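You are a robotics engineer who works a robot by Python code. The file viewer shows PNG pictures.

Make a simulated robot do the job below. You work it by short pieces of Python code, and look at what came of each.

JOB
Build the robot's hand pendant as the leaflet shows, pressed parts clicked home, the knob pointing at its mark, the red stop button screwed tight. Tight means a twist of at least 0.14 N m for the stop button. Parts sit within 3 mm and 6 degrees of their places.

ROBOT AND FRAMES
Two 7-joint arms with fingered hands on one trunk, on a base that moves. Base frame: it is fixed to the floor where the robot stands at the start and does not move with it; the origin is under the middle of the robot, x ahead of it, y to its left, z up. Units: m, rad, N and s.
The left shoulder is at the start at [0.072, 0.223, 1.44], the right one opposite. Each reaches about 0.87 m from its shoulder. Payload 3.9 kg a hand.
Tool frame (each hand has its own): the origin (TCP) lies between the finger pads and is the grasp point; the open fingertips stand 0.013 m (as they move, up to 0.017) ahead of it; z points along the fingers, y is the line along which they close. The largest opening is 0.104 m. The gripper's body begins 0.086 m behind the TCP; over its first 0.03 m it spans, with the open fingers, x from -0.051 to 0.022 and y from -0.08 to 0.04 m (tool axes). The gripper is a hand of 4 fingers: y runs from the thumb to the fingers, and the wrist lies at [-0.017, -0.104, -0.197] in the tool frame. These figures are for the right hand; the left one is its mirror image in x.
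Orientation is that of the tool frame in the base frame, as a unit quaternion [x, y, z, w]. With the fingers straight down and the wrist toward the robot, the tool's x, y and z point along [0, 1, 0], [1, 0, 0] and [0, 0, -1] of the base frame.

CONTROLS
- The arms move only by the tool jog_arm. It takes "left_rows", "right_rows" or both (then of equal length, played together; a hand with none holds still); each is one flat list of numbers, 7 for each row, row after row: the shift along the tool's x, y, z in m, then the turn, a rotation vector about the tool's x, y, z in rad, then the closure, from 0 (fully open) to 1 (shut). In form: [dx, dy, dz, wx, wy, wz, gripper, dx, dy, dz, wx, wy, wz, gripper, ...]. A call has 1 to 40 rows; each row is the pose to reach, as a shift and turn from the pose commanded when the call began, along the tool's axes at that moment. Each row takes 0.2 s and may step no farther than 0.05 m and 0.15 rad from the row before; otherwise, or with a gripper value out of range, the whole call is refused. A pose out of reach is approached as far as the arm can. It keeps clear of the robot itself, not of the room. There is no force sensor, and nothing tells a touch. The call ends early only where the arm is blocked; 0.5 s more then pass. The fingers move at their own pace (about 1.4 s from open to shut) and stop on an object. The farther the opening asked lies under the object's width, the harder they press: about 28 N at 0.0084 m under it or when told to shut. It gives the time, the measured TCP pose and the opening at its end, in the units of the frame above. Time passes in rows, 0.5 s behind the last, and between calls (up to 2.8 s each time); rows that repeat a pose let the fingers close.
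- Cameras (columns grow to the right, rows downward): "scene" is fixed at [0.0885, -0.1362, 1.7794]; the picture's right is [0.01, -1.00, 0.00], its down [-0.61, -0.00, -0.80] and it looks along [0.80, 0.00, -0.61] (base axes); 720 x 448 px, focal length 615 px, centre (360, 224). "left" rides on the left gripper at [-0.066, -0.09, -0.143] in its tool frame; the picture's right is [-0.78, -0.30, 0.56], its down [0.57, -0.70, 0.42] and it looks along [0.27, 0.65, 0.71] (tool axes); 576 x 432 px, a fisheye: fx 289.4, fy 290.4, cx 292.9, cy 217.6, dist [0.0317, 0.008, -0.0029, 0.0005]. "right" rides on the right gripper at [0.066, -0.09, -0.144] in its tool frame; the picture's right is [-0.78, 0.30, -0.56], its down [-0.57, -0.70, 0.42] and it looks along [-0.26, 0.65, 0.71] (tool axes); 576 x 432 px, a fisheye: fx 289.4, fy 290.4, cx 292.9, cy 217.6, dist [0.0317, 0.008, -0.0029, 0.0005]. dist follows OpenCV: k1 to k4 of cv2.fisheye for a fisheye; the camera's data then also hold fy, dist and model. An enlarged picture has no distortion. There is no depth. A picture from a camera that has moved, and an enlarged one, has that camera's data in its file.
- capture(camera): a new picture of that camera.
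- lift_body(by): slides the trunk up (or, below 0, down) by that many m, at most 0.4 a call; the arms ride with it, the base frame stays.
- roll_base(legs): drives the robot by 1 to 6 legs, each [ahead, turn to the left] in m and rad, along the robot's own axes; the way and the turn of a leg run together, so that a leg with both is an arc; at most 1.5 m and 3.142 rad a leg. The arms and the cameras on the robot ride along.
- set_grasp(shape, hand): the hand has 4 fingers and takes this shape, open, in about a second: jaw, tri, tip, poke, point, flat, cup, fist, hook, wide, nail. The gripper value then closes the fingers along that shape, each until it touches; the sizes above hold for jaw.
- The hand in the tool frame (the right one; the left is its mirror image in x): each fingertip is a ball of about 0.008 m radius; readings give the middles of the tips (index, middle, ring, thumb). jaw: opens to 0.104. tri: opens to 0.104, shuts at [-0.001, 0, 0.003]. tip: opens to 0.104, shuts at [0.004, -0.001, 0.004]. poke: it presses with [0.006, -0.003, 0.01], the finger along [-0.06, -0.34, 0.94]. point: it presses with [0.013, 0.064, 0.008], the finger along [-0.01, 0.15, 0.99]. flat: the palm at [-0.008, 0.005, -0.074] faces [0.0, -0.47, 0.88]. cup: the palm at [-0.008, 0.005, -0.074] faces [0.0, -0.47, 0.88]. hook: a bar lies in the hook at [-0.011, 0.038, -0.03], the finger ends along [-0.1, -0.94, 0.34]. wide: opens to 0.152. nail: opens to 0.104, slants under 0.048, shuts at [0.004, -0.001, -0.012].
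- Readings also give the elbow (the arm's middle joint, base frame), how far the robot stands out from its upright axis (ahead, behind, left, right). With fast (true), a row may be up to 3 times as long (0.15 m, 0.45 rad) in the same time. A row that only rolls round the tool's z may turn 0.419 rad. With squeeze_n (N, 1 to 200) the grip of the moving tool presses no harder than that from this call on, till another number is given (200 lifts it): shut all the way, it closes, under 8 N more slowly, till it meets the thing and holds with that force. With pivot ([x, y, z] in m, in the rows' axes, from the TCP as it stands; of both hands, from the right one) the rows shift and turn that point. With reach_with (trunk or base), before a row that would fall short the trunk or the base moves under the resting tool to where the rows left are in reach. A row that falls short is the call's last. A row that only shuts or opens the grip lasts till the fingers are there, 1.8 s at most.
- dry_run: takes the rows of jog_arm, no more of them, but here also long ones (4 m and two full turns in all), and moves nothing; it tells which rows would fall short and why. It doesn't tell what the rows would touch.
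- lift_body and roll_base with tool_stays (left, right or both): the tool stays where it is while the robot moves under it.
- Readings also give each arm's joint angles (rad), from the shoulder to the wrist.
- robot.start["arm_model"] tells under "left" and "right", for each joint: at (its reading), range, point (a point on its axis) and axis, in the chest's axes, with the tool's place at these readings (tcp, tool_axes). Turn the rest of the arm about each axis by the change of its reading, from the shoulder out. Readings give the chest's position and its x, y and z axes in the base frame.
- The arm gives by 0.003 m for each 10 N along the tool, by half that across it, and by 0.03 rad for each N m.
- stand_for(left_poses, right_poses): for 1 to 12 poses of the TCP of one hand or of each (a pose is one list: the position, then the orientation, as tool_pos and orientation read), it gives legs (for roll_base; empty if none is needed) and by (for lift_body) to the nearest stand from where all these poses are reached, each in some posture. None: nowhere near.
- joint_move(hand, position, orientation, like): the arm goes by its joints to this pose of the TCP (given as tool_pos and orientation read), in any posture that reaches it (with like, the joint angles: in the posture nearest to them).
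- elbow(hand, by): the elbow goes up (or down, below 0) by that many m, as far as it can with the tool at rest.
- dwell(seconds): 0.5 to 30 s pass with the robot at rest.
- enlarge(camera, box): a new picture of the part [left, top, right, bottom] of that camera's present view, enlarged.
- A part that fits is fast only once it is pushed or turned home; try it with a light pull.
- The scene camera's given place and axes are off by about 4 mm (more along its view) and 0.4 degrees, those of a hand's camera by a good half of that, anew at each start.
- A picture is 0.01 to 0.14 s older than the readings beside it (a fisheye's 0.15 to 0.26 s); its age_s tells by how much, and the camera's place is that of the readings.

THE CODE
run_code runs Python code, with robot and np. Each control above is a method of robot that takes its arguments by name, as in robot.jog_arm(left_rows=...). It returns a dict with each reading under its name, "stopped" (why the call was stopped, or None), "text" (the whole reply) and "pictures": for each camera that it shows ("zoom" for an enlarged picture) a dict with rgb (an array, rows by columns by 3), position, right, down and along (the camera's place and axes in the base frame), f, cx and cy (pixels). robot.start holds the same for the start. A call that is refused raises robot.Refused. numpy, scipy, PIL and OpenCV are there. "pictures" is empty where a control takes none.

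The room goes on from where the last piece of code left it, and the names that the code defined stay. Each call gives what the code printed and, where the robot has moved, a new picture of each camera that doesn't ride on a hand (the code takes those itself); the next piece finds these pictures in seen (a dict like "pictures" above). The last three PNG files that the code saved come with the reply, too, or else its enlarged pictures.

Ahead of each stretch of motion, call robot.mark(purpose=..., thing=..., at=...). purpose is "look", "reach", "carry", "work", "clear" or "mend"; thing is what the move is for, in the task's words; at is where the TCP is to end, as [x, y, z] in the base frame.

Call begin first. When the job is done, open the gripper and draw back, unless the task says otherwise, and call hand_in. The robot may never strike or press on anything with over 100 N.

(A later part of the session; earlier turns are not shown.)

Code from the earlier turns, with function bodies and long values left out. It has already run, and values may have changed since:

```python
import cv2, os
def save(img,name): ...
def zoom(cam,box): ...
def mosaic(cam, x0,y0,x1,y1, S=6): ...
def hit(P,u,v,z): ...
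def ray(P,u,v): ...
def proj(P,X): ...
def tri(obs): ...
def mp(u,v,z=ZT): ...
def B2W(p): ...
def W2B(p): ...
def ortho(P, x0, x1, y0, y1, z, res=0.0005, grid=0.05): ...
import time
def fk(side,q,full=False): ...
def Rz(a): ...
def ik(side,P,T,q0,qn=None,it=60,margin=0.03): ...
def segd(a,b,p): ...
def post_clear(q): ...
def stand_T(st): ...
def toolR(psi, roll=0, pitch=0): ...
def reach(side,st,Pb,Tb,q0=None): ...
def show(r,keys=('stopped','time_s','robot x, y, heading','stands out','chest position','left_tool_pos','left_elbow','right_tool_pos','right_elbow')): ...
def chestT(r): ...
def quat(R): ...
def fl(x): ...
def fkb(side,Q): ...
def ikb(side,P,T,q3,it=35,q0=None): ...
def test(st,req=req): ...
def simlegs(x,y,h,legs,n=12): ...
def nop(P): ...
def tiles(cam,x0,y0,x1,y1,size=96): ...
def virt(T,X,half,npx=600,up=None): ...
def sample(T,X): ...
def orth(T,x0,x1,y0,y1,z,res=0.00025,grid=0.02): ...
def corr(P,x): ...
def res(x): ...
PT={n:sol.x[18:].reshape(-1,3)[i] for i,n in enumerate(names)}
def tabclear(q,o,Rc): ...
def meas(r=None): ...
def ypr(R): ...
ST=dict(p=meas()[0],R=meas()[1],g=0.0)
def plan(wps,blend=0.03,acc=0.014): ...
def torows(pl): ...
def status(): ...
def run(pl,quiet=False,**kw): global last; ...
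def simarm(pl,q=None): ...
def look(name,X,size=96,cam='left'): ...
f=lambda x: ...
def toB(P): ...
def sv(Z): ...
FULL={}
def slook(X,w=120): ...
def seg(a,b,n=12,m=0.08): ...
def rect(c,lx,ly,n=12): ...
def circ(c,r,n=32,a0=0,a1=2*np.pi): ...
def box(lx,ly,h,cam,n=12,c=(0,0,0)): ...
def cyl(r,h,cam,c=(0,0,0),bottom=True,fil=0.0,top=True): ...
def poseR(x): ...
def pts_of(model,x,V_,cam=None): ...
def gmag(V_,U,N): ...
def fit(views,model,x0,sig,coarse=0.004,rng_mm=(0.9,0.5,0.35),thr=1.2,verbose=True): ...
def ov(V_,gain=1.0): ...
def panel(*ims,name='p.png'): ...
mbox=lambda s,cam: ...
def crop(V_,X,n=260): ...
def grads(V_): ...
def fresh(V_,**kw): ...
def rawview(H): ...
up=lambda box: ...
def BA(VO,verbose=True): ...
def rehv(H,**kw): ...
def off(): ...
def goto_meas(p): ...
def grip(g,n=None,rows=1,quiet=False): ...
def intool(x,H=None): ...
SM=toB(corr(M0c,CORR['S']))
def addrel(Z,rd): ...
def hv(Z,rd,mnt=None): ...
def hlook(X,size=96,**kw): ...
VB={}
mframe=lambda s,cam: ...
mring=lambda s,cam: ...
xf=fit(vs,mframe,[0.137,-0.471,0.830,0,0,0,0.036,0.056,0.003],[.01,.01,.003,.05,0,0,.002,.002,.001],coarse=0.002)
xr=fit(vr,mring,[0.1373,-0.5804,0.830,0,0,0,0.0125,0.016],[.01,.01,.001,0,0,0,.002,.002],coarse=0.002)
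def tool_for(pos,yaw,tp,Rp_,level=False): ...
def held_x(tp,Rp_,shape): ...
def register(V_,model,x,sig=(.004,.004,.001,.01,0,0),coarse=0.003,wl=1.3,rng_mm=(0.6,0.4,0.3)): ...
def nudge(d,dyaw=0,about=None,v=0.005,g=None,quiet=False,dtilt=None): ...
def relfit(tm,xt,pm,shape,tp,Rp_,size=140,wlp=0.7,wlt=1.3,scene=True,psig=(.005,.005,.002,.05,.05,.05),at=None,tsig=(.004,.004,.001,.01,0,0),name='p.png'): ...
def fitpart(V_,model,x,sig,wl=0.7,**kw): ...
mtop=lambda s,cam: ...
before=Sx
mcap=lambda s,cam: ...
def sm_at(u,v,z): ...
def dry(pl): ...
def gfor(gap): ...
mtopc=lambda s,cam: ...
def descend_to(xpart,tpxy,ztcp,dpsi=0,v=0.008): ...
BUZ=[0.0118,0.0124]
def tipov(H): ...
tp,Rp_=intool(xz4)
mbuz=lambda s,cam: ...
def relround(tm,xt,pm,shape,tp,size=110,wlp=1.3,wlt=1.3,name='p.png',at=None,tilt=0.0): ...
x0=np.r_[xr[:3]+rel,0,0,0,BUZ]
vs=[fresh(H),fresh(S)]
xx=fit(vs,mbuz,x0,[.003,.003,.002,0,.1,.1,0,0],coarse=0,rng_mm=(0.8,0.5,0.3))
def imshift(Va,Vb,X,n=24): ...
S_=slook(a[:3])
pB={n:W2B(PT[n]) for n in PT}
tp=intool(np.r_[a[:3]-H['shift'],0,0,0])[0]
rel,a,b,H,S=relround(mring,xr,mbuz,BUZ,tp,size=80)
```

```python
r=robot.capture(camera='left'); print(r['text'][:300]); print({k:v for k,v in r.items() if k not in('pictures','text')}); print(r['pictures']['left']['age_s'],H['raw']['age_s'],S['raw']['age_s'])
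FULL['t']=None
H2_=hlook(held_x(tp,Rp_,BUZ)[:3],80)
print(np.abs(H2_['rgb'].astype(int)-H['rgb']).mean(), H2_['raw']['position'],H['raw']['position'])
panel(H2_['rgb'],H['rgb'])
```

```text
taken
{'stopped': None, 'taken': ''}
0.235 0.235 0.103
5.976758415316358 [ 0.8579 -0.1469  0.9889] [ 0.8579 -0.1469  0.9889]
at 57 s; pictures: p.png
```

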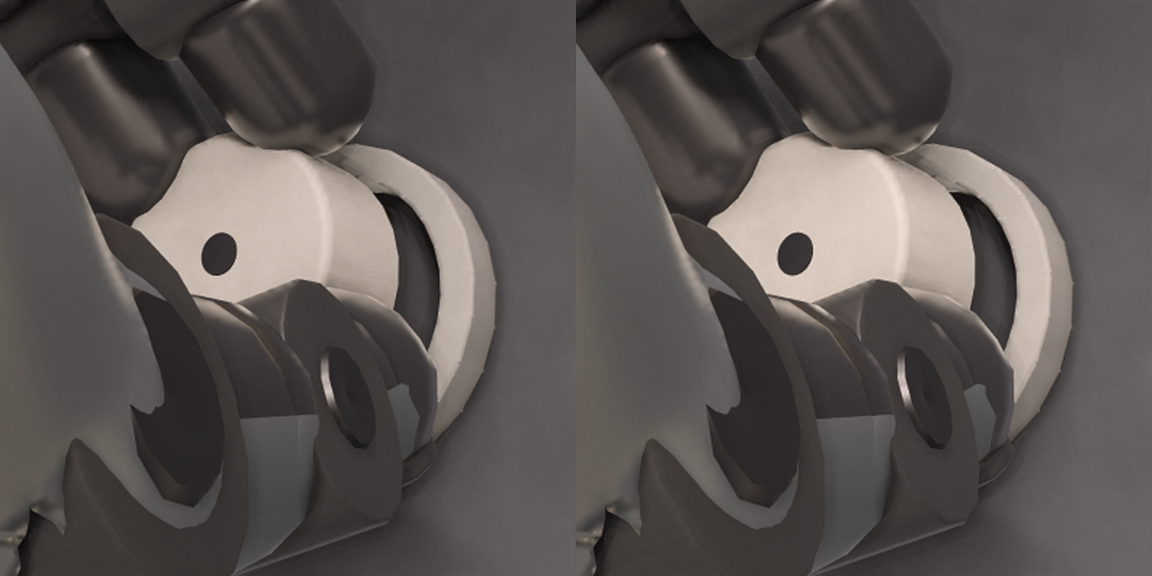

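```python
last=robot.dwell(seconds=0.5); status()
rel,a,b,H,S=relround(mring,xr,mbuz,BUZ,tp,size=80)
```

```text
t 57.7 stop None | meas [ 138.1 -585.7  846.1] [-40.1  -0.2  -0. ] | cmd [ 137.6 -585.5  844.1] [-40.   0.   0.] | gap 0.0151 | elbow [-0.084 -0.227  1.175] chest z 1.4383 
  q [-0.26, 0.483, -1.077, 1.71, -0.52, -0.651, 0.869] tips [[-7.2, 11.3, 3.2], [11.8, 14.6, 3.8], [29.8, -5.3, -64.2], [-0.9, -18.0, 3.2]]
fit [ 138.02 -582.1   831.74] deg [0. 0. 0.] shape [12.3  15.92] ['22/64 0.08mm']
fit [ 138.61 -581.45  830.7 ] deg [0. 0. 0.] shape [12.3  15.92] ['29/64 0.18mm']
fit [ 137.13 -580.12  832.74] deg [0. 0. 0.] shape [11.8 12.4] ['28/66 0.09mm']
fit [ 137.63 -580.26  832.74] deg [0. 0. 0.] shape [11.8 12.4] ['46/66 0.20mm']
rel hand [-0.57  0.82  2.04] scene [-0.07  0.68  2.04] stereo [-0.1   0.88  1.68] miss 0.45
at 58 s; pictures: scene, p.png
```

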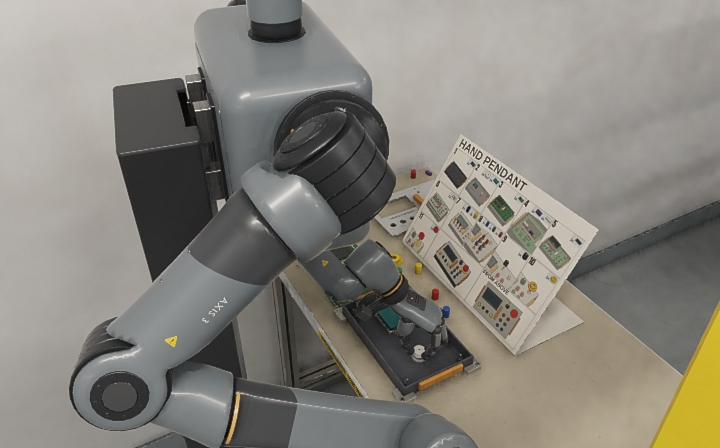

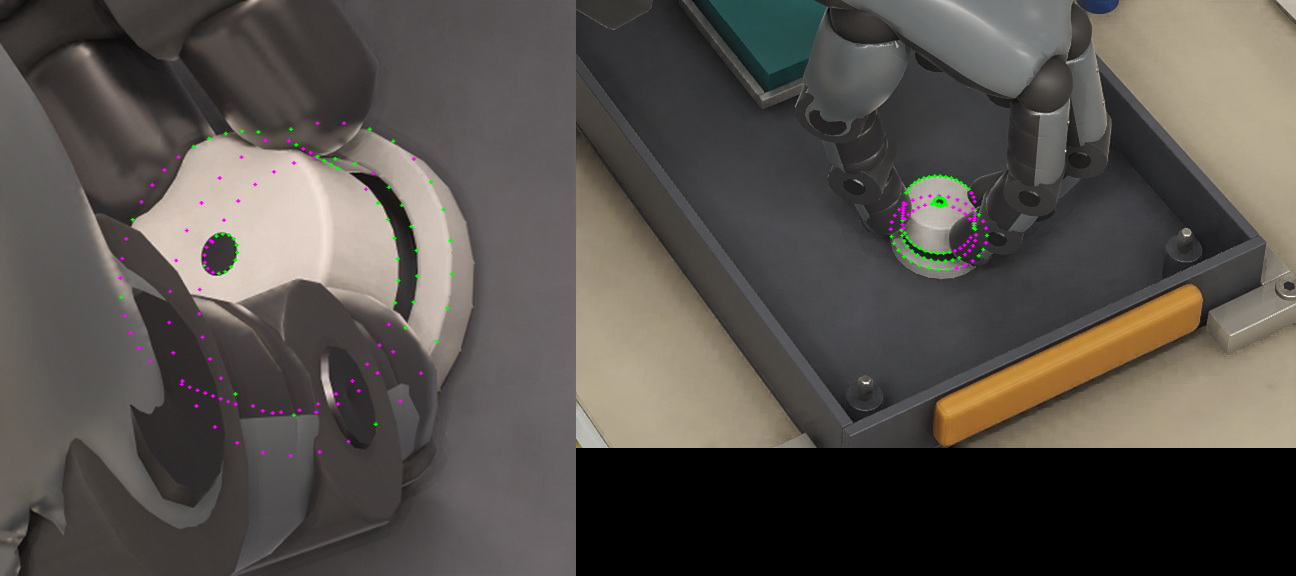

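```python
def steps(lst,g=None,hold=2,quiet=False,**kw):
    p=ST['p'];R=ST['R']; g=ST['g'] if g is None else g
    pl=[(p+np.array(d)/1000,R,g) for d in lst]
    return run(pl+[pl[-1]]*hold,quiet=quiet,**kw)
steps([[0.2,-0.75,-0.3],[0.2,-0.75,-1.2],[0.2,-0.75,-2.8],[0.2,-0.75,-4.2]])
rel,a,b,H,S=relround(mring,xr,mbuz,BUZ,tp,size=80)
```

```text
t 59.3 stop None | meas [ 138.3 -586.8  841.6] [-40.   -0.3  -0.3] | cmd [ 137.8 -586.3  839.9] [-40.   0.   0.] | gap 0.0151 | elbow [-0.086 -0.23   1.176] chest z 1.4383 
  q [-0.258, 0.473, -1.073, 1.686, -0.529, -0.637, 0.874] tips [[-7.2, 11.3, 3.2], [11.0, 13.9, 3.6], [29.8, -5.3, -64.2], [-0.3, -19.0, 3.1]]
fit [ 139.02 -582.68  829.82] deg [0. 0. 0.] shape [12.3  15.92] ['18/64 0.09mm']
fit [ 138.53 -581.77  830.7 ] deg [0. 0. 0.] shape [12.3  15.92] ['22/64 0.20mm']
fit [ 136.71 -580.74  830.16] deg [0. 0. 0.] shape [11.8 12.4] ['29/66 0.10mm']
fit [ 137.45 -582.12  830.16] deg [0. 0. 0.] shape [11.8 12.4] ['47/66 0.16mm']
rel hand [-1.    0.19 -0.54] scene [-0.26 -1.18 -0.54] stereo [ 0.67  0.23 -2.62] miss 0.33
at 59 s; pictures: scene, p.png
```

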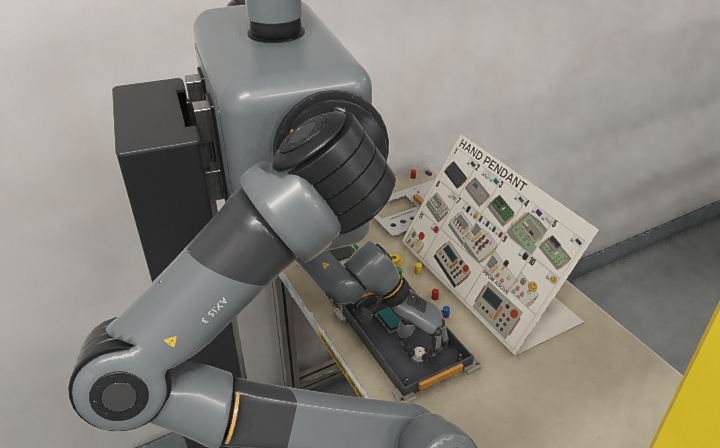

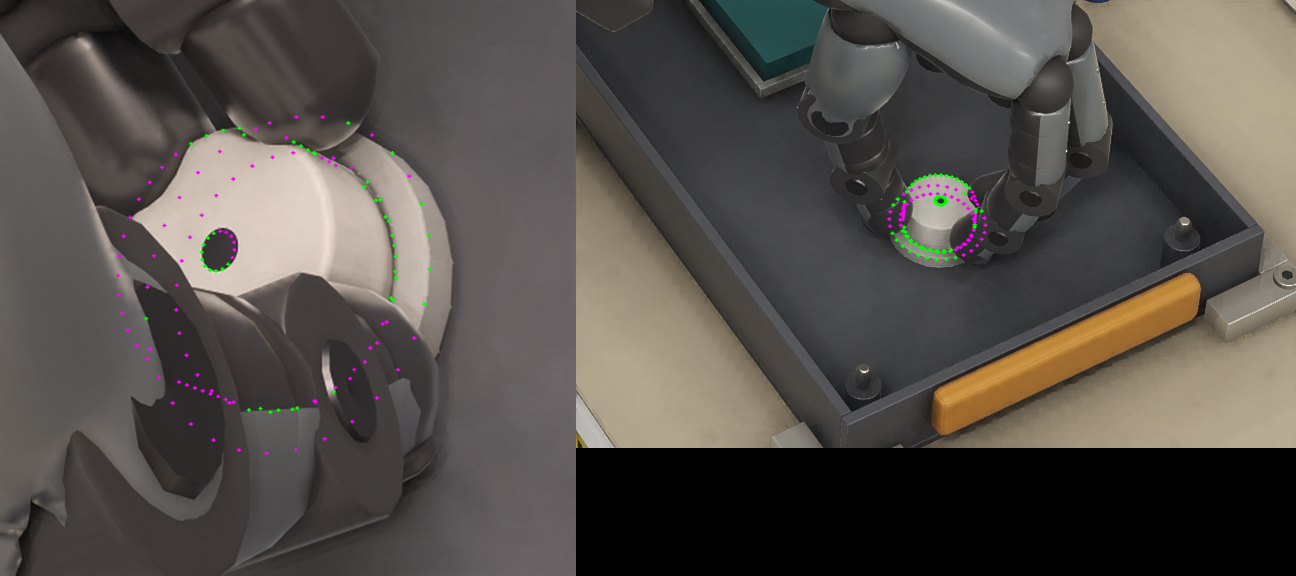

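```python
robot.mark(purpose='work',thing='press the white buzzer home',at=fl(B2W(ST['p']+[0,0,0.009])))
p=ST['p'].copy(); R=ST['R']; go=gfor(0.032)
pc=p+R@np.array([0.001,0.0005,0])
run([(p,R,go),(p+[0,0,0.005],R,go),(p+[0,0,0.013],R,go),(pc+[0,0,0.019],R,go),(pc+[0,0,0.019],R,1.0)],squeeze_n=12)
Sa=slook(xr[:3])
run([(np.r_[pc[:2],z],R,1.0) for z in (0.854,0.850,0.847,0.845,0.843,0.843)])
Sb=slook(xr[:3])
panel(Sa['rgb'][100:350,220:500],Sb['rgb'][100:350,220:500])
```

```text
t 63.1 stop None | meas [ 137.6 -587.1  858.5] [-40.1  -0.2   0.1] | cmd [ 138.9 -585.8  858.9] [-40.   0.   0.] | gap 0.0001 | elbow [-0.085 -0.227  1.18 ] chest z 1.4383 
  q [-0.262, 0.501, -1.08, 1.765, -0.494, -0.688, 0.845] tips [[-6.8, 4.9, 5.0], [10.6, 3.4, 4.1], [29.3, -7.3, -54.0], [0.2, -6.9, 2.1]]
t 64.7 stop None | meas [ 139.1 -587.1  849.5] [-40.   -0.3  -0.4] | cmd [ 138.9 -585.8  843. ] [-40.   0.   0.] | gap 0.0001 | elbow [-0.084 -0.23   1.174] chest z 1.4386 
  q [-0.258, 0.482, -1.072, 1.717, -0.51, -0.654, 0.857] tips [[-7.2, 3.7, 3.4], [11.1, 1.1, 1.8], [29.6, -5.1, -64.6], [-0.1, -5.4, 2.2]]
at 65 s; pictures: scene, p.png
```

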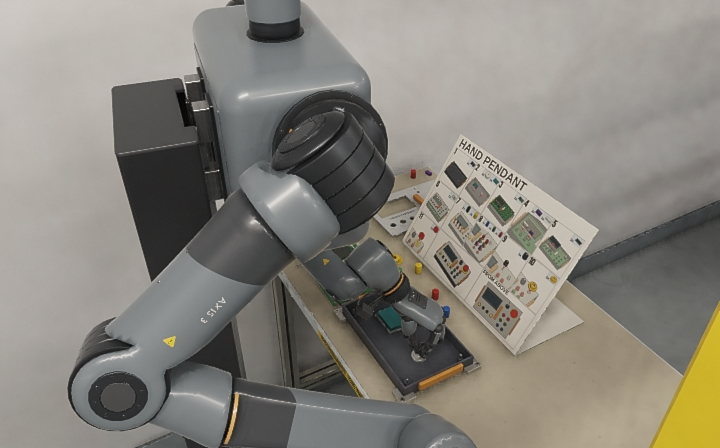

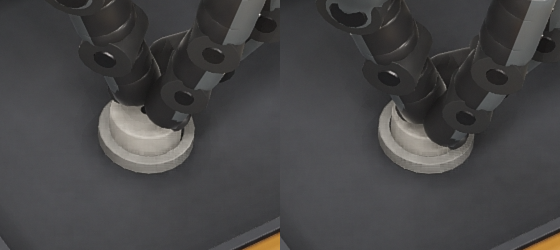

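```python
def mboard(s,cam):
    lx,ly,hx,hy,hr,fx,fy,fw,fl_,fh,gy,gl,gw,gh=s[:14]
    E=rect([0,0,0],lx,ly,24)
    for a in(-1,1):
        for b in(-1,1): E.append(circ([a*hx,b*hy,0],hr,14))
    E+=rect([fx,fy,fh],fw,fl_,14)+rect([fx,fy,fh],fw-0.004,fl_-0.004,14)+rect([0,gy,gh],gl,gw,10)
    return E
BRD=np.array([.141,.2312,.062,.1053,.0032,.0238,.0538,.0622,.1135,.0075,-.0172,.0435,.0177,.009])
xB=np.r_[0.1243,-0.2555,0.8290,np.radians(-0.3),np.radians(3.0),0,BRD]
vs=[fresh(VB[v]) for v in('Lp','Sp','Rp')]
xB=fit(vs,mboard,xB,[.003,.003,.002,.02,.02,.02]+[.001]*14,coarse=0.001,rng_mm=(1.2,0.8,0.6,0.5)); BRD=xB[6:].copy()
def mcase(s,cam):
    lx,ly,w,px,py,pz,pr=s[:7]
    E=rect([0,0,0],lx,ly,24)+rect([0,0,0],lx-2*w,ly-2*w,24)
    for a in(-1,1):
        for b in(-1,1): E.append(circ([a*px,b*py,pz],pr,10))
    return E
CAS=np.array([.159,.249,.003,.0617,.1055,-.004,.002])
vc=[fresh(VB[v],wl=3) for v in('Rc','Sc','Lc')]
xC=fit(vc,mcase,np.r_[0.137,-0.526,0.8505,np.radians(0.17),0,0,CAS],[.003,.003,.002,.02,0,0]+[.001]*7,coarse=0.002,rng_mm=(1.2,0.8,0.6,0.5)); CAS=xC[6:].copy()
panel(vs[0],name='p1.png'); panel(vc[1],name='p2.png')
```

```text
fit [ 124.91 -255.8   828.6 ] deg [-0.45  2.74  0.03] shape [141.46 231.16  61.75 105.73   3.02  23.93  54.71  62.57 114.4    7.11 -15.11  43.79  18.01   9.05] ['275/304 0.12mm', '279/304 0.10mm', '293/304 0.10mm']
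fit [ 137.67 -526.69  851.12] deg [0.2 0.  0. ] shape [158.92 249.84   3.67  61.73 106.19  -3.81   1.59] ['154/232 0.13mm', '185/232 0.10mm', '118/232 0.16mm']
at 65 s; pictures: p1.png, p2.png
```

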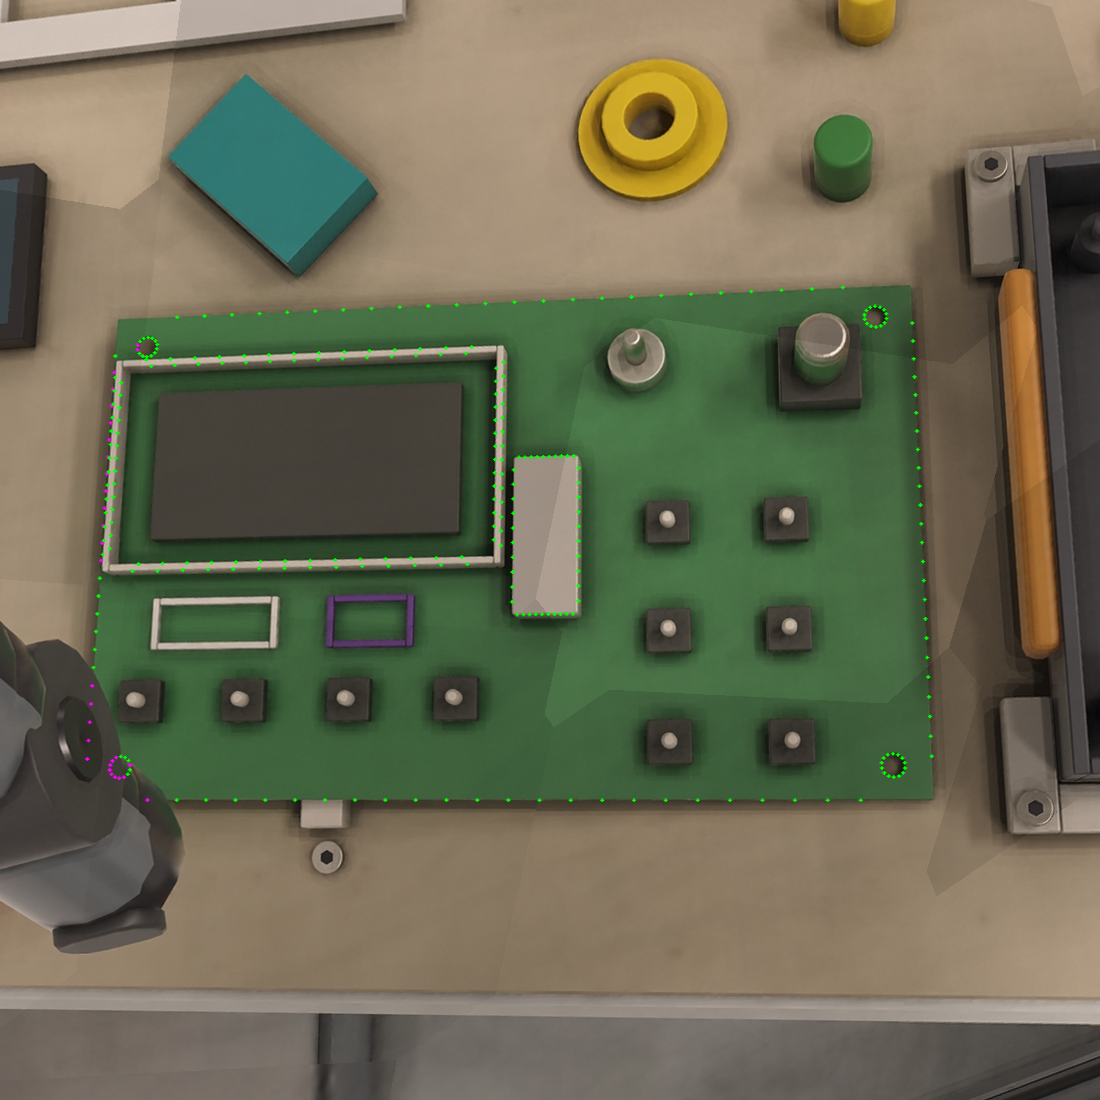

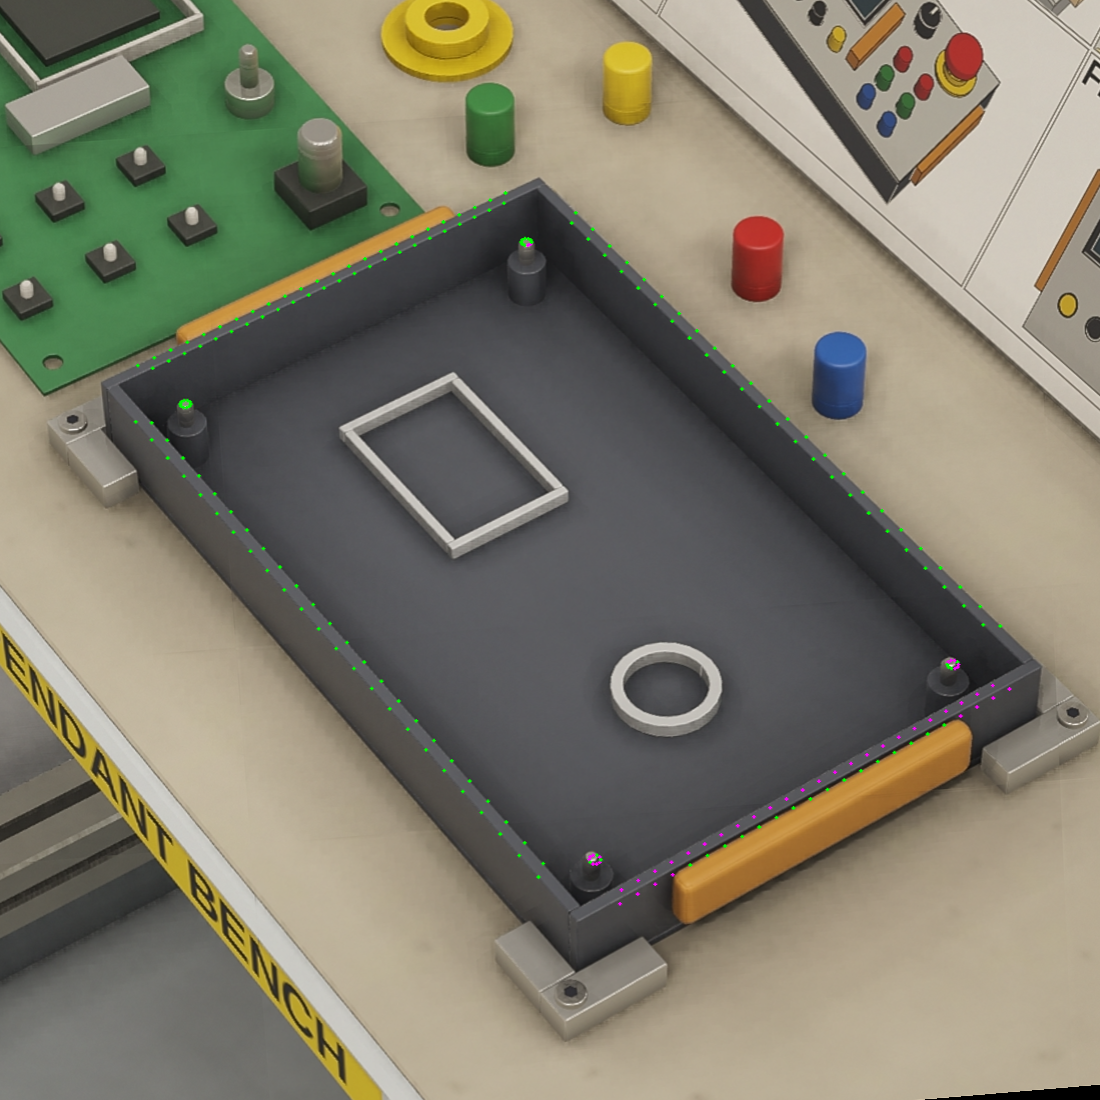

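```python
CAS=np.array([.1589,.2469,.0036,.06175,.1057,-.0038,.0017])
vc=[fresh(VB[v],wl=3) for v in('Rc','Sc','Lc')]
xC=fit(vc,mcase,np.r_[0.1376,-0.5255,0.8511,np.radians(0.2),0,0,CAS],[.001,.001,.001,.01,0,0,.001,.001,.0005,0,0,.001,.0005],coarse=0,rng_mm=(0.8,0.6,0.5)); CAS=xC[6:].copy()
def board_grasp(xB,dz=0.0):
    Rb=poseR(xB); Rt=Rb@toolR(-10.7)
    loc=np.array([0.0,-0.0130,0.0120+dz])
    return xB[:3]+Rb@loc-Rt@np.array([0.0055,-0.0015,0]),Rt
pt,Rt=board_grasp(xB,0.022)
robot.mark(purpose='reach',thing='green circuit board',at=fl(B2W(board_grasp(xB)[0])))
p=ST['p']; gb=gfor(0.051)
pl=plan([(np.r_[p[:2],0.875],ST['R'],1,0.02),([0.135,-0.53,0.905],toolR(-33),0.85,0.04),(pt+[0,-0.02,0.045],Rt,gb,0.04),(pt,Rt,gb,0.015)],blend=0.04)
sm=simarm(pl); print(len(pl),sm[-1],max(s[1] for s in sm)); d=dry(pl); print(d)
def runh(pl,hold=2,**kw): return run(pl+[pl[-1]]*hold,**kw)
if d.startswith('every'): runh(pl)
Sx=slook([0.137,-0.53,0.84]); 
Hs=[hlook(xB[:3]+[0,-0.015,0.005],140),hlook(xB[:3]+[0.04,-0.09,0],110),hlook(xB[:3]+[-0.04,-0.09,0],110)]
xB2=fit(Hs,mboard,xB,[.004,.004,.003,.02,.02,.02]+[0]*14,coarse=0.004,rng_mm=(1.2,0.8,0.5,0.3))
panel(*Hs,name='p1.png'); panel(Sx,name='p2.png')
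```

```text
fit [ 137.64 -526.05  851.18] deg [0.19 0.   0.  ] shape [158.94 248.52   3.7   61.75 105.7   -3.92   1.59] ['160/232 0.13mm', '230/232 0.11mm', '118/232 0.16mm']
14 (array([-0.8445,  0.7666, -0.4276,  1.8321, -0.7375, -0.3018,  1.3111]), np.float64(5.373021604966358e-08), array([-0.2046, -0.1463,  1.2936])) 8.240585618426667e-08
every row is in reach
t 68.0 stop None | meas [ 124.6 -277.1  862. ] [-11.4   2.5   0.4] | cmd [ 125.2 -276.1  861.7] [-11.1   2.7   0.5] | gap 0.0502 | elbow [-0.206 -0.148  1.292] chest z 1.4398 
  q [-0.85, 0.754, -0.422, 1.826, -0.759, -0.29, 1.319] tips [[-9.4, 33.0, 4.0], [10.6, 33.7, 4.6], [30.1, -7.2, -54.1], [0.2, -34.7, 3.2]]
fit [ 126.97 -257.06  827.52] deg [-0.57  2.53  0.13] shape [141.46 231.16  61.75 105.73   3.02  23.93  54.71  62.57 114.4    7.11 -15.11  43.79  18.01   9.05] ['67/304 0.09mm', '31/304 0.05mm', '31/304 0.11mm']
at 68 s; pictures: scene, p1.png, p2.png
```

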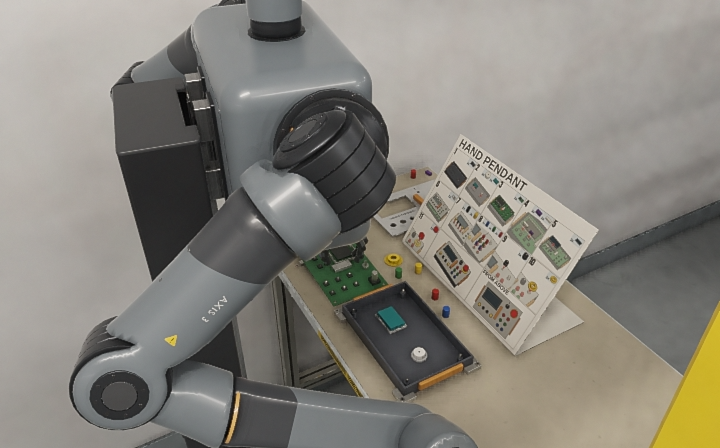

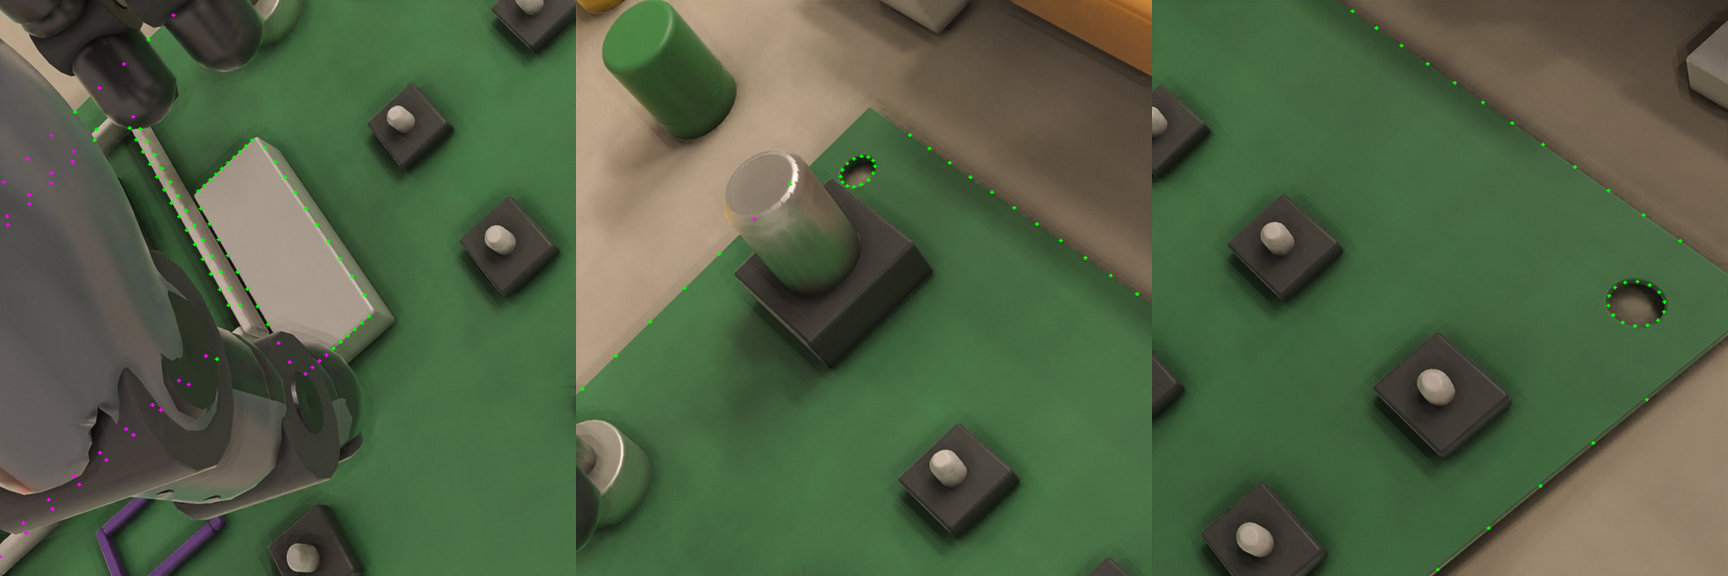

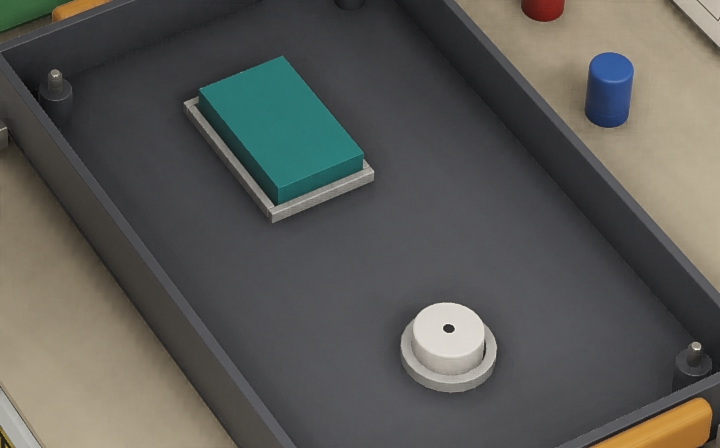

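```python
def up(V_,X,n=130,k=4,gain=1.3):
    c=crop(V_,X,n); return np.clip(cv2.resize(c['rgb'],None,fx=k,fy=k,interpolation=cv2.INTER_CUBIC)*gain,0,255).astype(np.uint8)
X=xr[:3]+[0,0,0.003]
panel(up(Sa,X),up(Sx,X),up(SM,X),name='p1.png')
X=xf[:3]+[-0.005,-0.02,0.002]
panel(up(before,X),up(Sx,X),up(SM,X),name='p2.png')
```

```text
at 68 s; pictures: p1.png, p2.png
```

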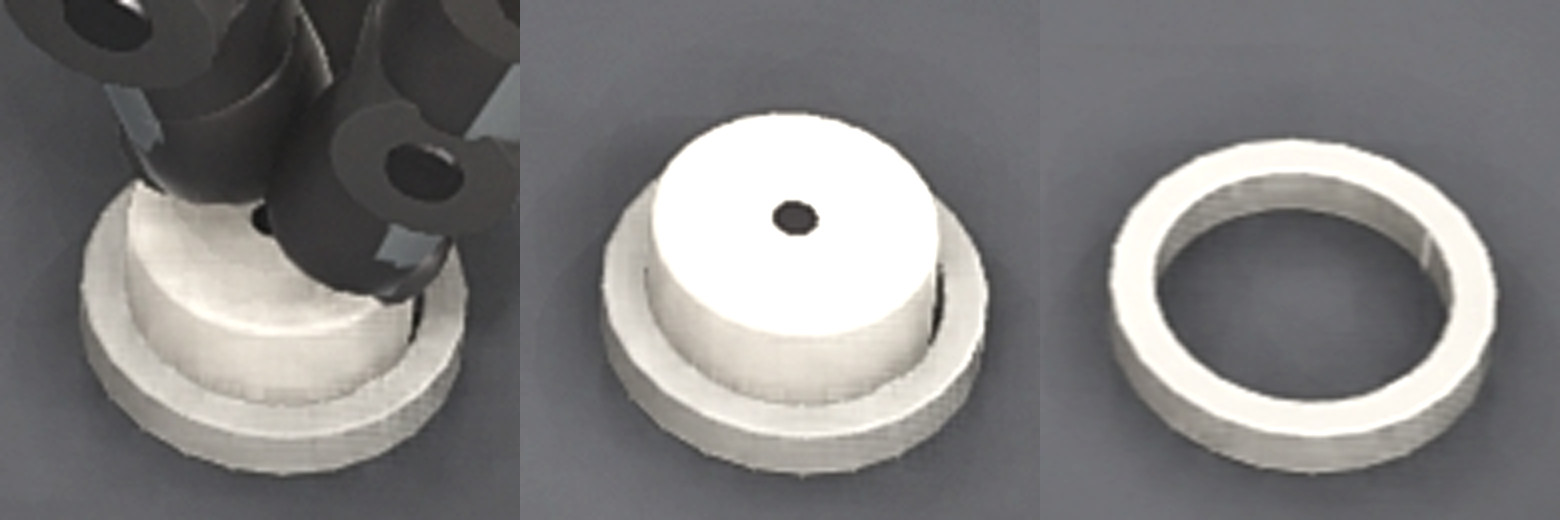

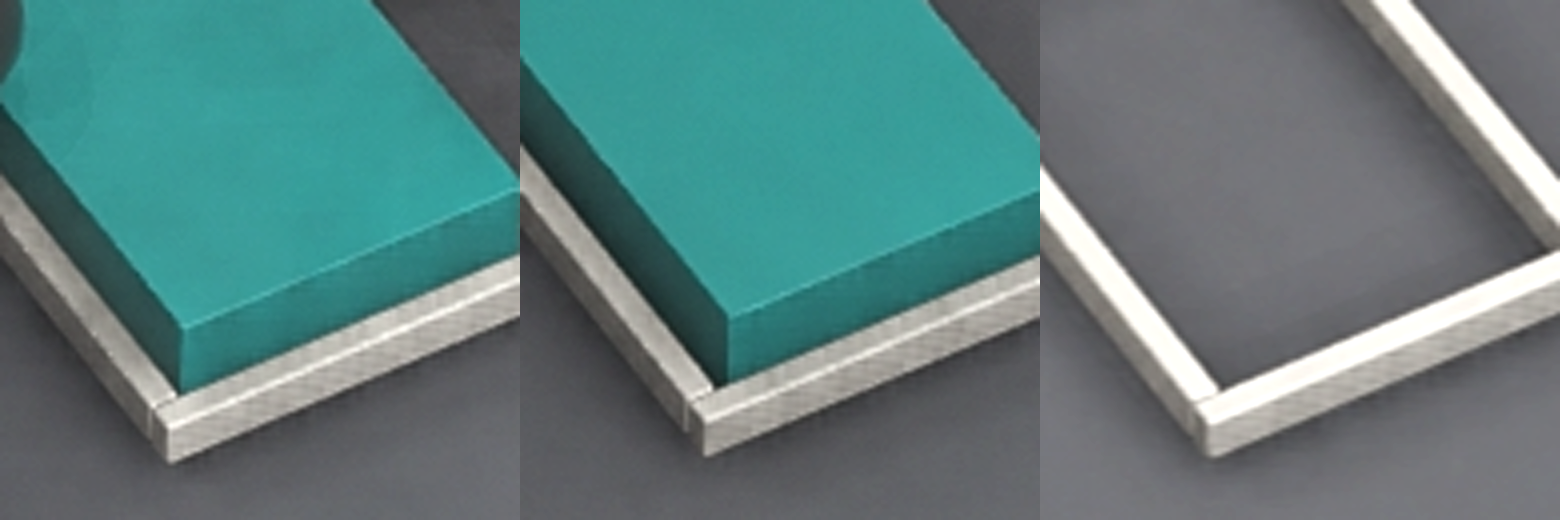

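```python
pt,Rt=board_grasp(xB2,0.0)
pm,Rm=meas(); t=ST['p']+(pt-pm); Rn=Rt@Rm.T@ST['R']
print(pt,ypr(Rt))
runh(plan([(t+[0,0,0.012],Rn,gb,0.01),(t,Rn,gb,0.005)]),hold=1)
Hg=hlook(xB2[:3]+[0,-0.015,0.005],130); Sg=slook(xB2[:3]); panel(tipov(Hg),Sg)
```

```text
[ 0.1273 -0.2763  0.8387] [-11.2585   2.4613   0.5993]
t 69.5 stop None | meas [ 128.2 -276.   839.7] [-11.3   2.6   0.6] | cmd [ 127.9 -275.2  838.3] [-11.    2.6   0.7] | gap 0.0508 | elbow [-0.2   -0.159  1.276] chest z 1.4398 
  q [-0.803, 0.698, -0.422, 1.735, -0.777, -0.255, 1.307] tips [[-9.4, 33.0, 4.0], [10.6, 33.7, 4.6], [30.1, -7.2, -54.1], [0.2, -34.7, 3.2]]
at 69 s; pictures: scene, p.png
```

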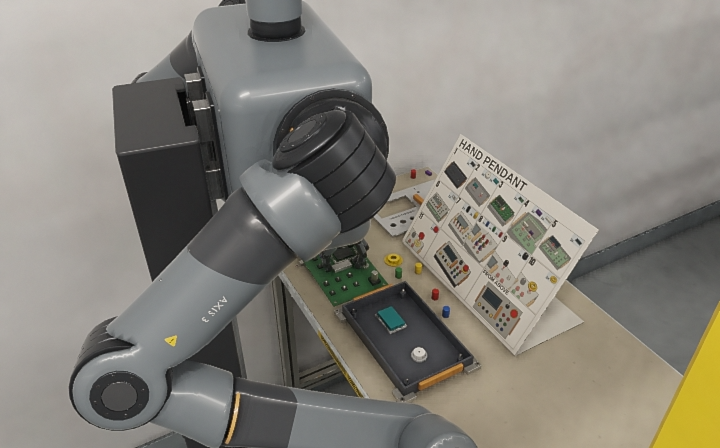

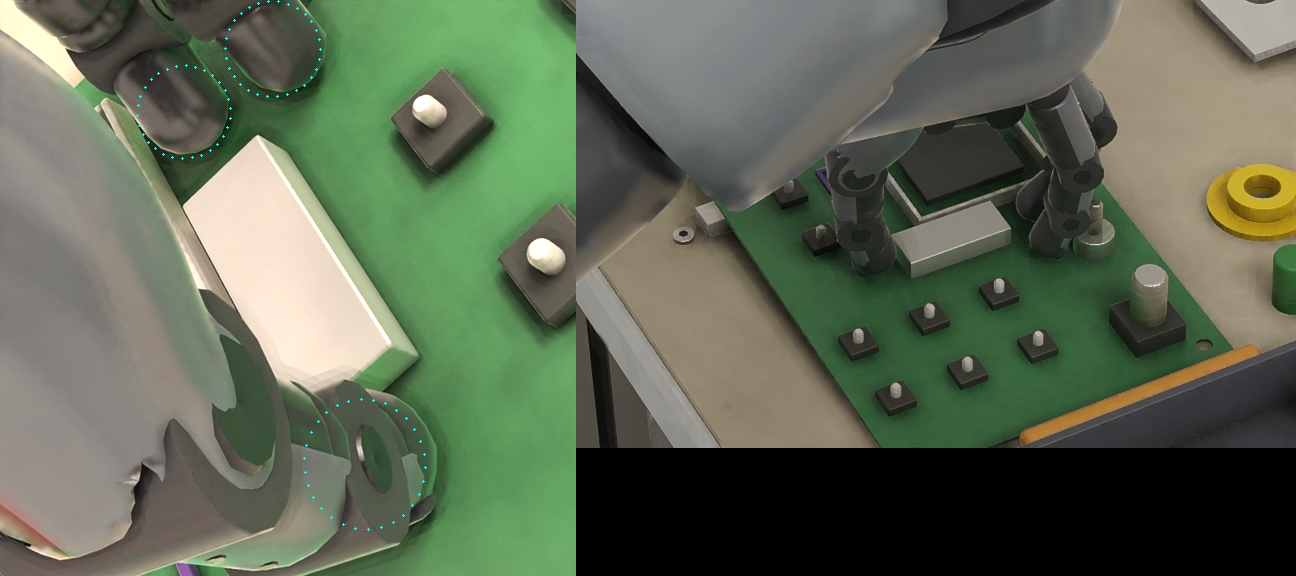

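```python
steps([[0,0,-1.5]],hold=1)
grip(1.0,14,rows=2)
Hs=[hlook(xB[:3]+[0,-0.015,0.005],140),hlook(xB[:3]+[0.04,-0.09,0],110),hlook(xB[:3]+[-0.04,-0.09,0],110)]
xB3=fit(Hs,mboard,xB2,[.004,.004,.003,.04,.02,.02]+[0]*14,coarse=0.004,rng_mm=(1.5,0.8,0.5,0.3)); tp,Rp_=intool(xB3); print(tp*1000)
panel(tipov(Hs[0]),Hs[1],Hs[2])
```

```text
t 70.1 stop None | meas [ 128.1 -276.1  839.6] [-11.3   2.6   0.5] | cmd [ 127.9 -275.2  836.8] [-11.    2.6   0.7] | gap 0.0516 | elbow [-0.2   -0.161  1.277] chest z 1.4398 
  q [-0.803, 0.695, -0.421, 1.733, -0.78, -0.251, 1.307] tips [[-9.4, 33.0, 4.0], [10.6, 33.7, 4.6], [30.1, -7.2, -54.1], [0.2, -34.7, 3.2]]
t 71.0 stop None | meas [ 129.9 -276.9  840.1] [-11.4   2.6   0.4] | cmd [ 127.9 -275.2  836.8] [-11.    2.6   0.7] | gap 0.0407 | elbow [-0.202 -0.162  1.278] chest z 1.4398 
  q [-0.801, 0.693, -0.421, 1.733, -0.78, -0.25, 1.307] tips [[-8.7, 26.2, 4.0], [10.6, 22.8, 4.8], [30.1, -7.2, -54.1], [0.5, -34.6, 3.2]]
fit [ 127.62 -256.54  827.48] deg [-0.55  2.56  0.04] shape [141.46 231.16  61.75 105.73   3.02  23.93  54.71  62.57 114.4    7.11 -15.11  43.79  18.01   9.05] ['46/304 0.13mm', '27/304 0.06mm', '27/304 0.09mm']
[18.9572 -6.1253 13.5426]
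at 71 s; pictures: scene, p.png
```

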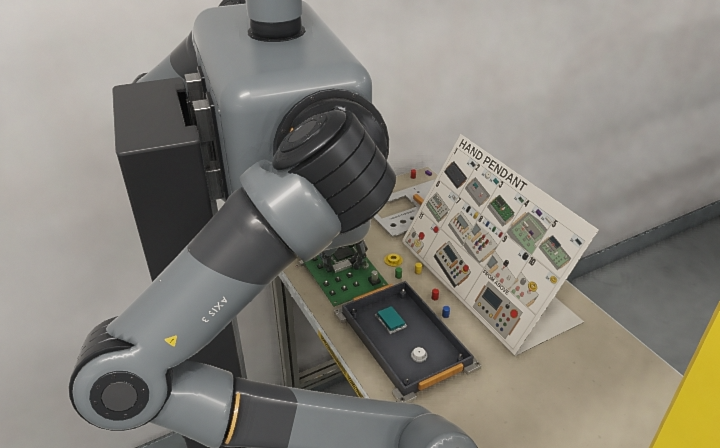

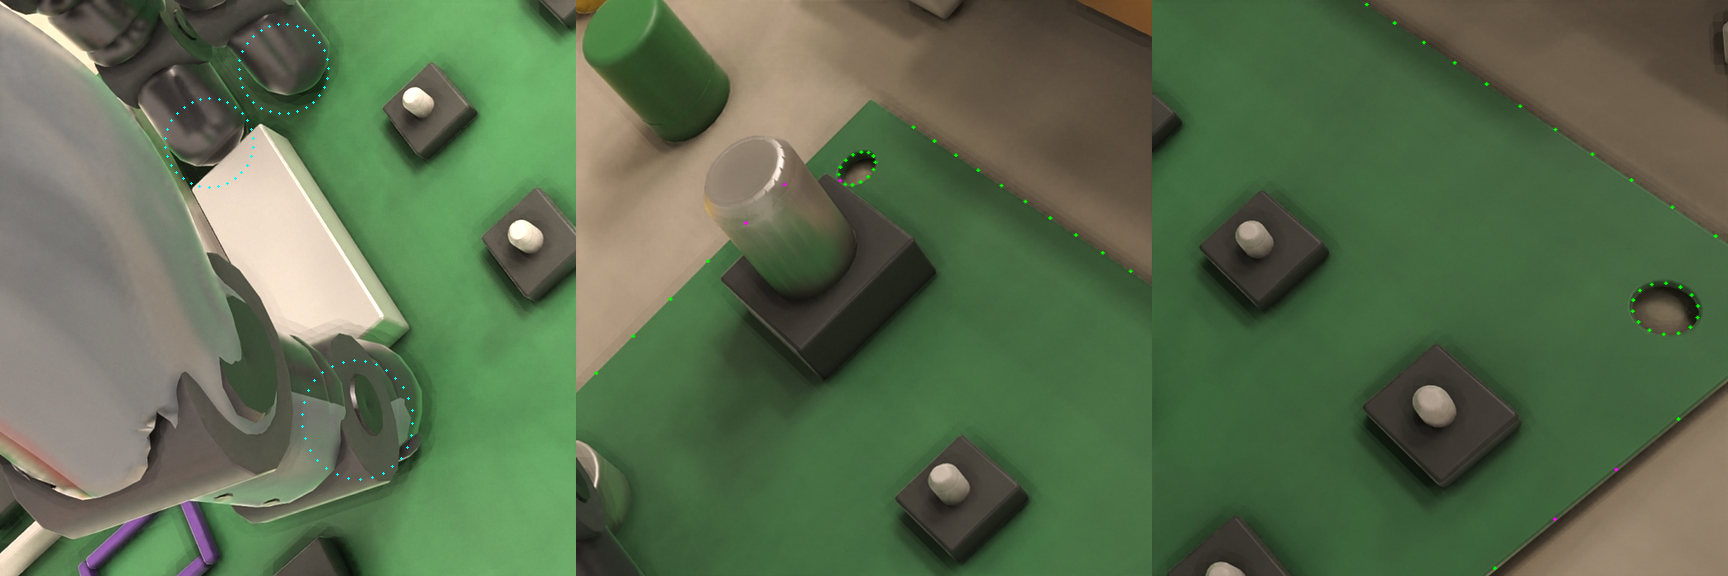

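```python
robot.mark(purpose='carry',thing='green circuit board onto the pins in the case',at=fl(B2W([0.140,-0.546,0.854])))
steps([[0,0,z] for z in (1.5,3,4.5,6.5,9,13,17)],hold=2)
x0=held_x(tp,Rp_,BRD)
Hs=[hlook(x0[:3]+[0,-0.015,0.005],140),hlook(x0[:3]+[0.04,-0.09,0],110),hlook(x0[:3]+[-0.04,-0.09,0],110)]; Sg=slook(x0[:3])
panel(tipov(Hs[0]),Hs[1],Sg)
```

```text
t 73.3 stop None | meas [ 128.  -275.2  854.8] [-11.3   2.7   0.9] | cmd [ 127.9 -275.2  853.8] [-11.    2.6   0.7] | gap 0.0 | elbow [-0.203 -0.149  1.29 ] chest z 1.4398 
  q [-0.826, 0.749, -0.431, 1.798, -0.738, -0.291, 1.304] tips [[-6.7, 4.5, 4.3], [11.0, 7.6, 4.5], [30.1, -7.2, -54.1], [0.0, -10.6, 3.8]]
at 73 s; pictures: scene, p.png
```

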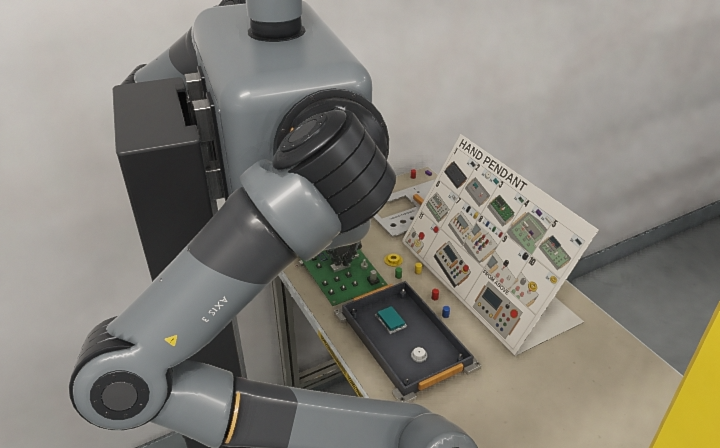

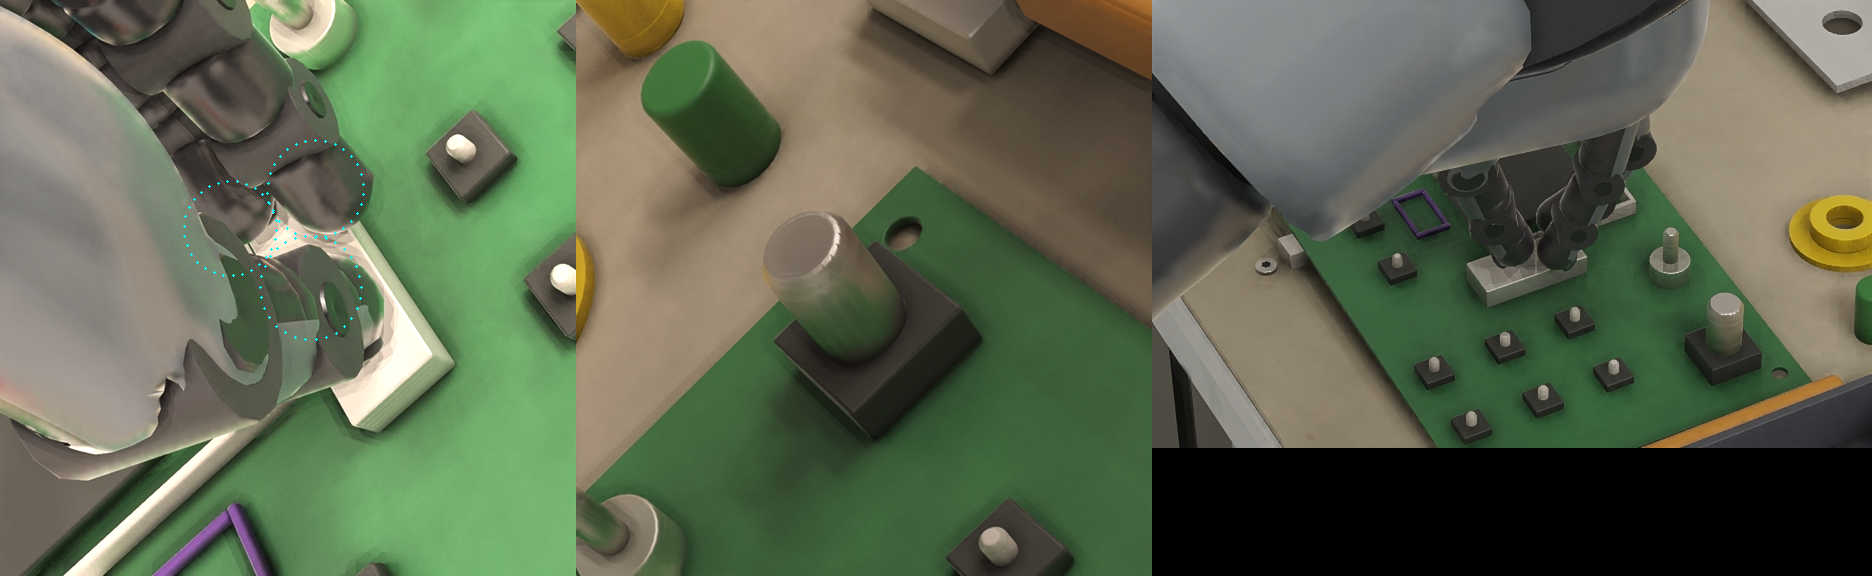

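```python
robot.mark(purpose='mend',thing='green circuit board (grip slipped off its block)',at=fl(B2W([0.127,-0.27,0.84])))
run(plan([(ST['p']+[0,0.004,0.020],poseR(xB3)@toolR(0),1,0.012)]),quiet=True)
last=robot.set_grasp(shape='nail',hand='left'); ST['g']=0.0; status()
grip(0.5,5,rows=2)
p,R=meas(); Hn=hlook(p+R@np.array([0,0,0.002]),150); Sn=slook(p,80)
panel(tipov(Hn),Sn)
```

```text
t 75.9 stop None | meas [ 129.1 -272.5  874.1] [-0.9  2.4  0.2] | cmd [ 127.9 -271.2  873.8] [-0.5  2.6  0. ] | gap 0.0961 | elbow [-0.218 -0.158  1.291] chest z 1.4382 
  q [-0.881, 0.71, -0.403, 1.892, -0.714, -0.424, 1.363] tips [[-11.8, 54.2, 4.2], [10.9, -4.5, -43.8], [30.0, -7.1, -54.8], [-0.1, -53.9, 3.9]]
t 78.5 stop None | meas [ 129.1 -272.5  874.1] [-0.9  2.4  0.2] | cmd [ 127.9 -271.2  873.8] [-0.5  2.6  0. ] | gap 0.052 | elbow [-0.218 -0.158  1.291] chest z 1.4382 
  q [-0.881, 0.71, -0.403, 1.892, -0.714, -0.424, 1.363] tips [[-10.4, 31.9, -9.5], [11.7, -4.1, -47.4], [30.0, -7.1, -54.8], [0.3, -34.1, -9.7]]
at 79 s; pictures: scene, p.png
```

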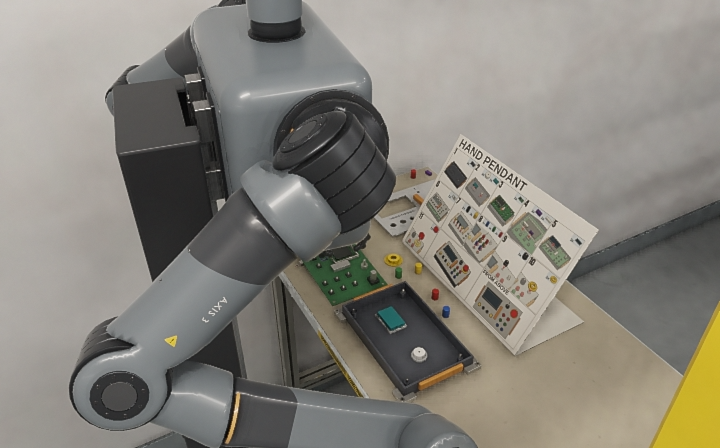

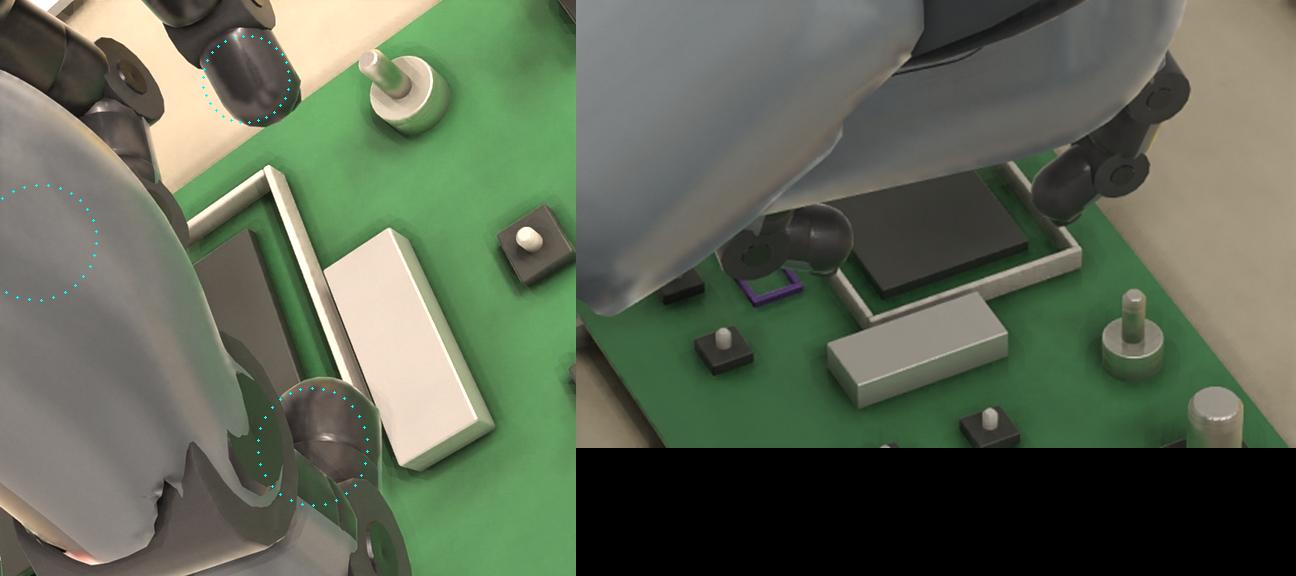

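```python
tips=[p+R@np.array(t) for t in last['left_fingertips']]
Sn=slook(p+[0,0,0.008],60)
Hi=hlook(tips[0],60); Ht=hlook(tips[3],70)
g=lambda im:np.clip(255*(im/255.)**0.55,0,255).astype(np.uint8)
panel(g(Sn['rgb']),g(Hi['rgb']),g(Ht['rgb']))
```

```text
at 79 s; pictures: p.png
```

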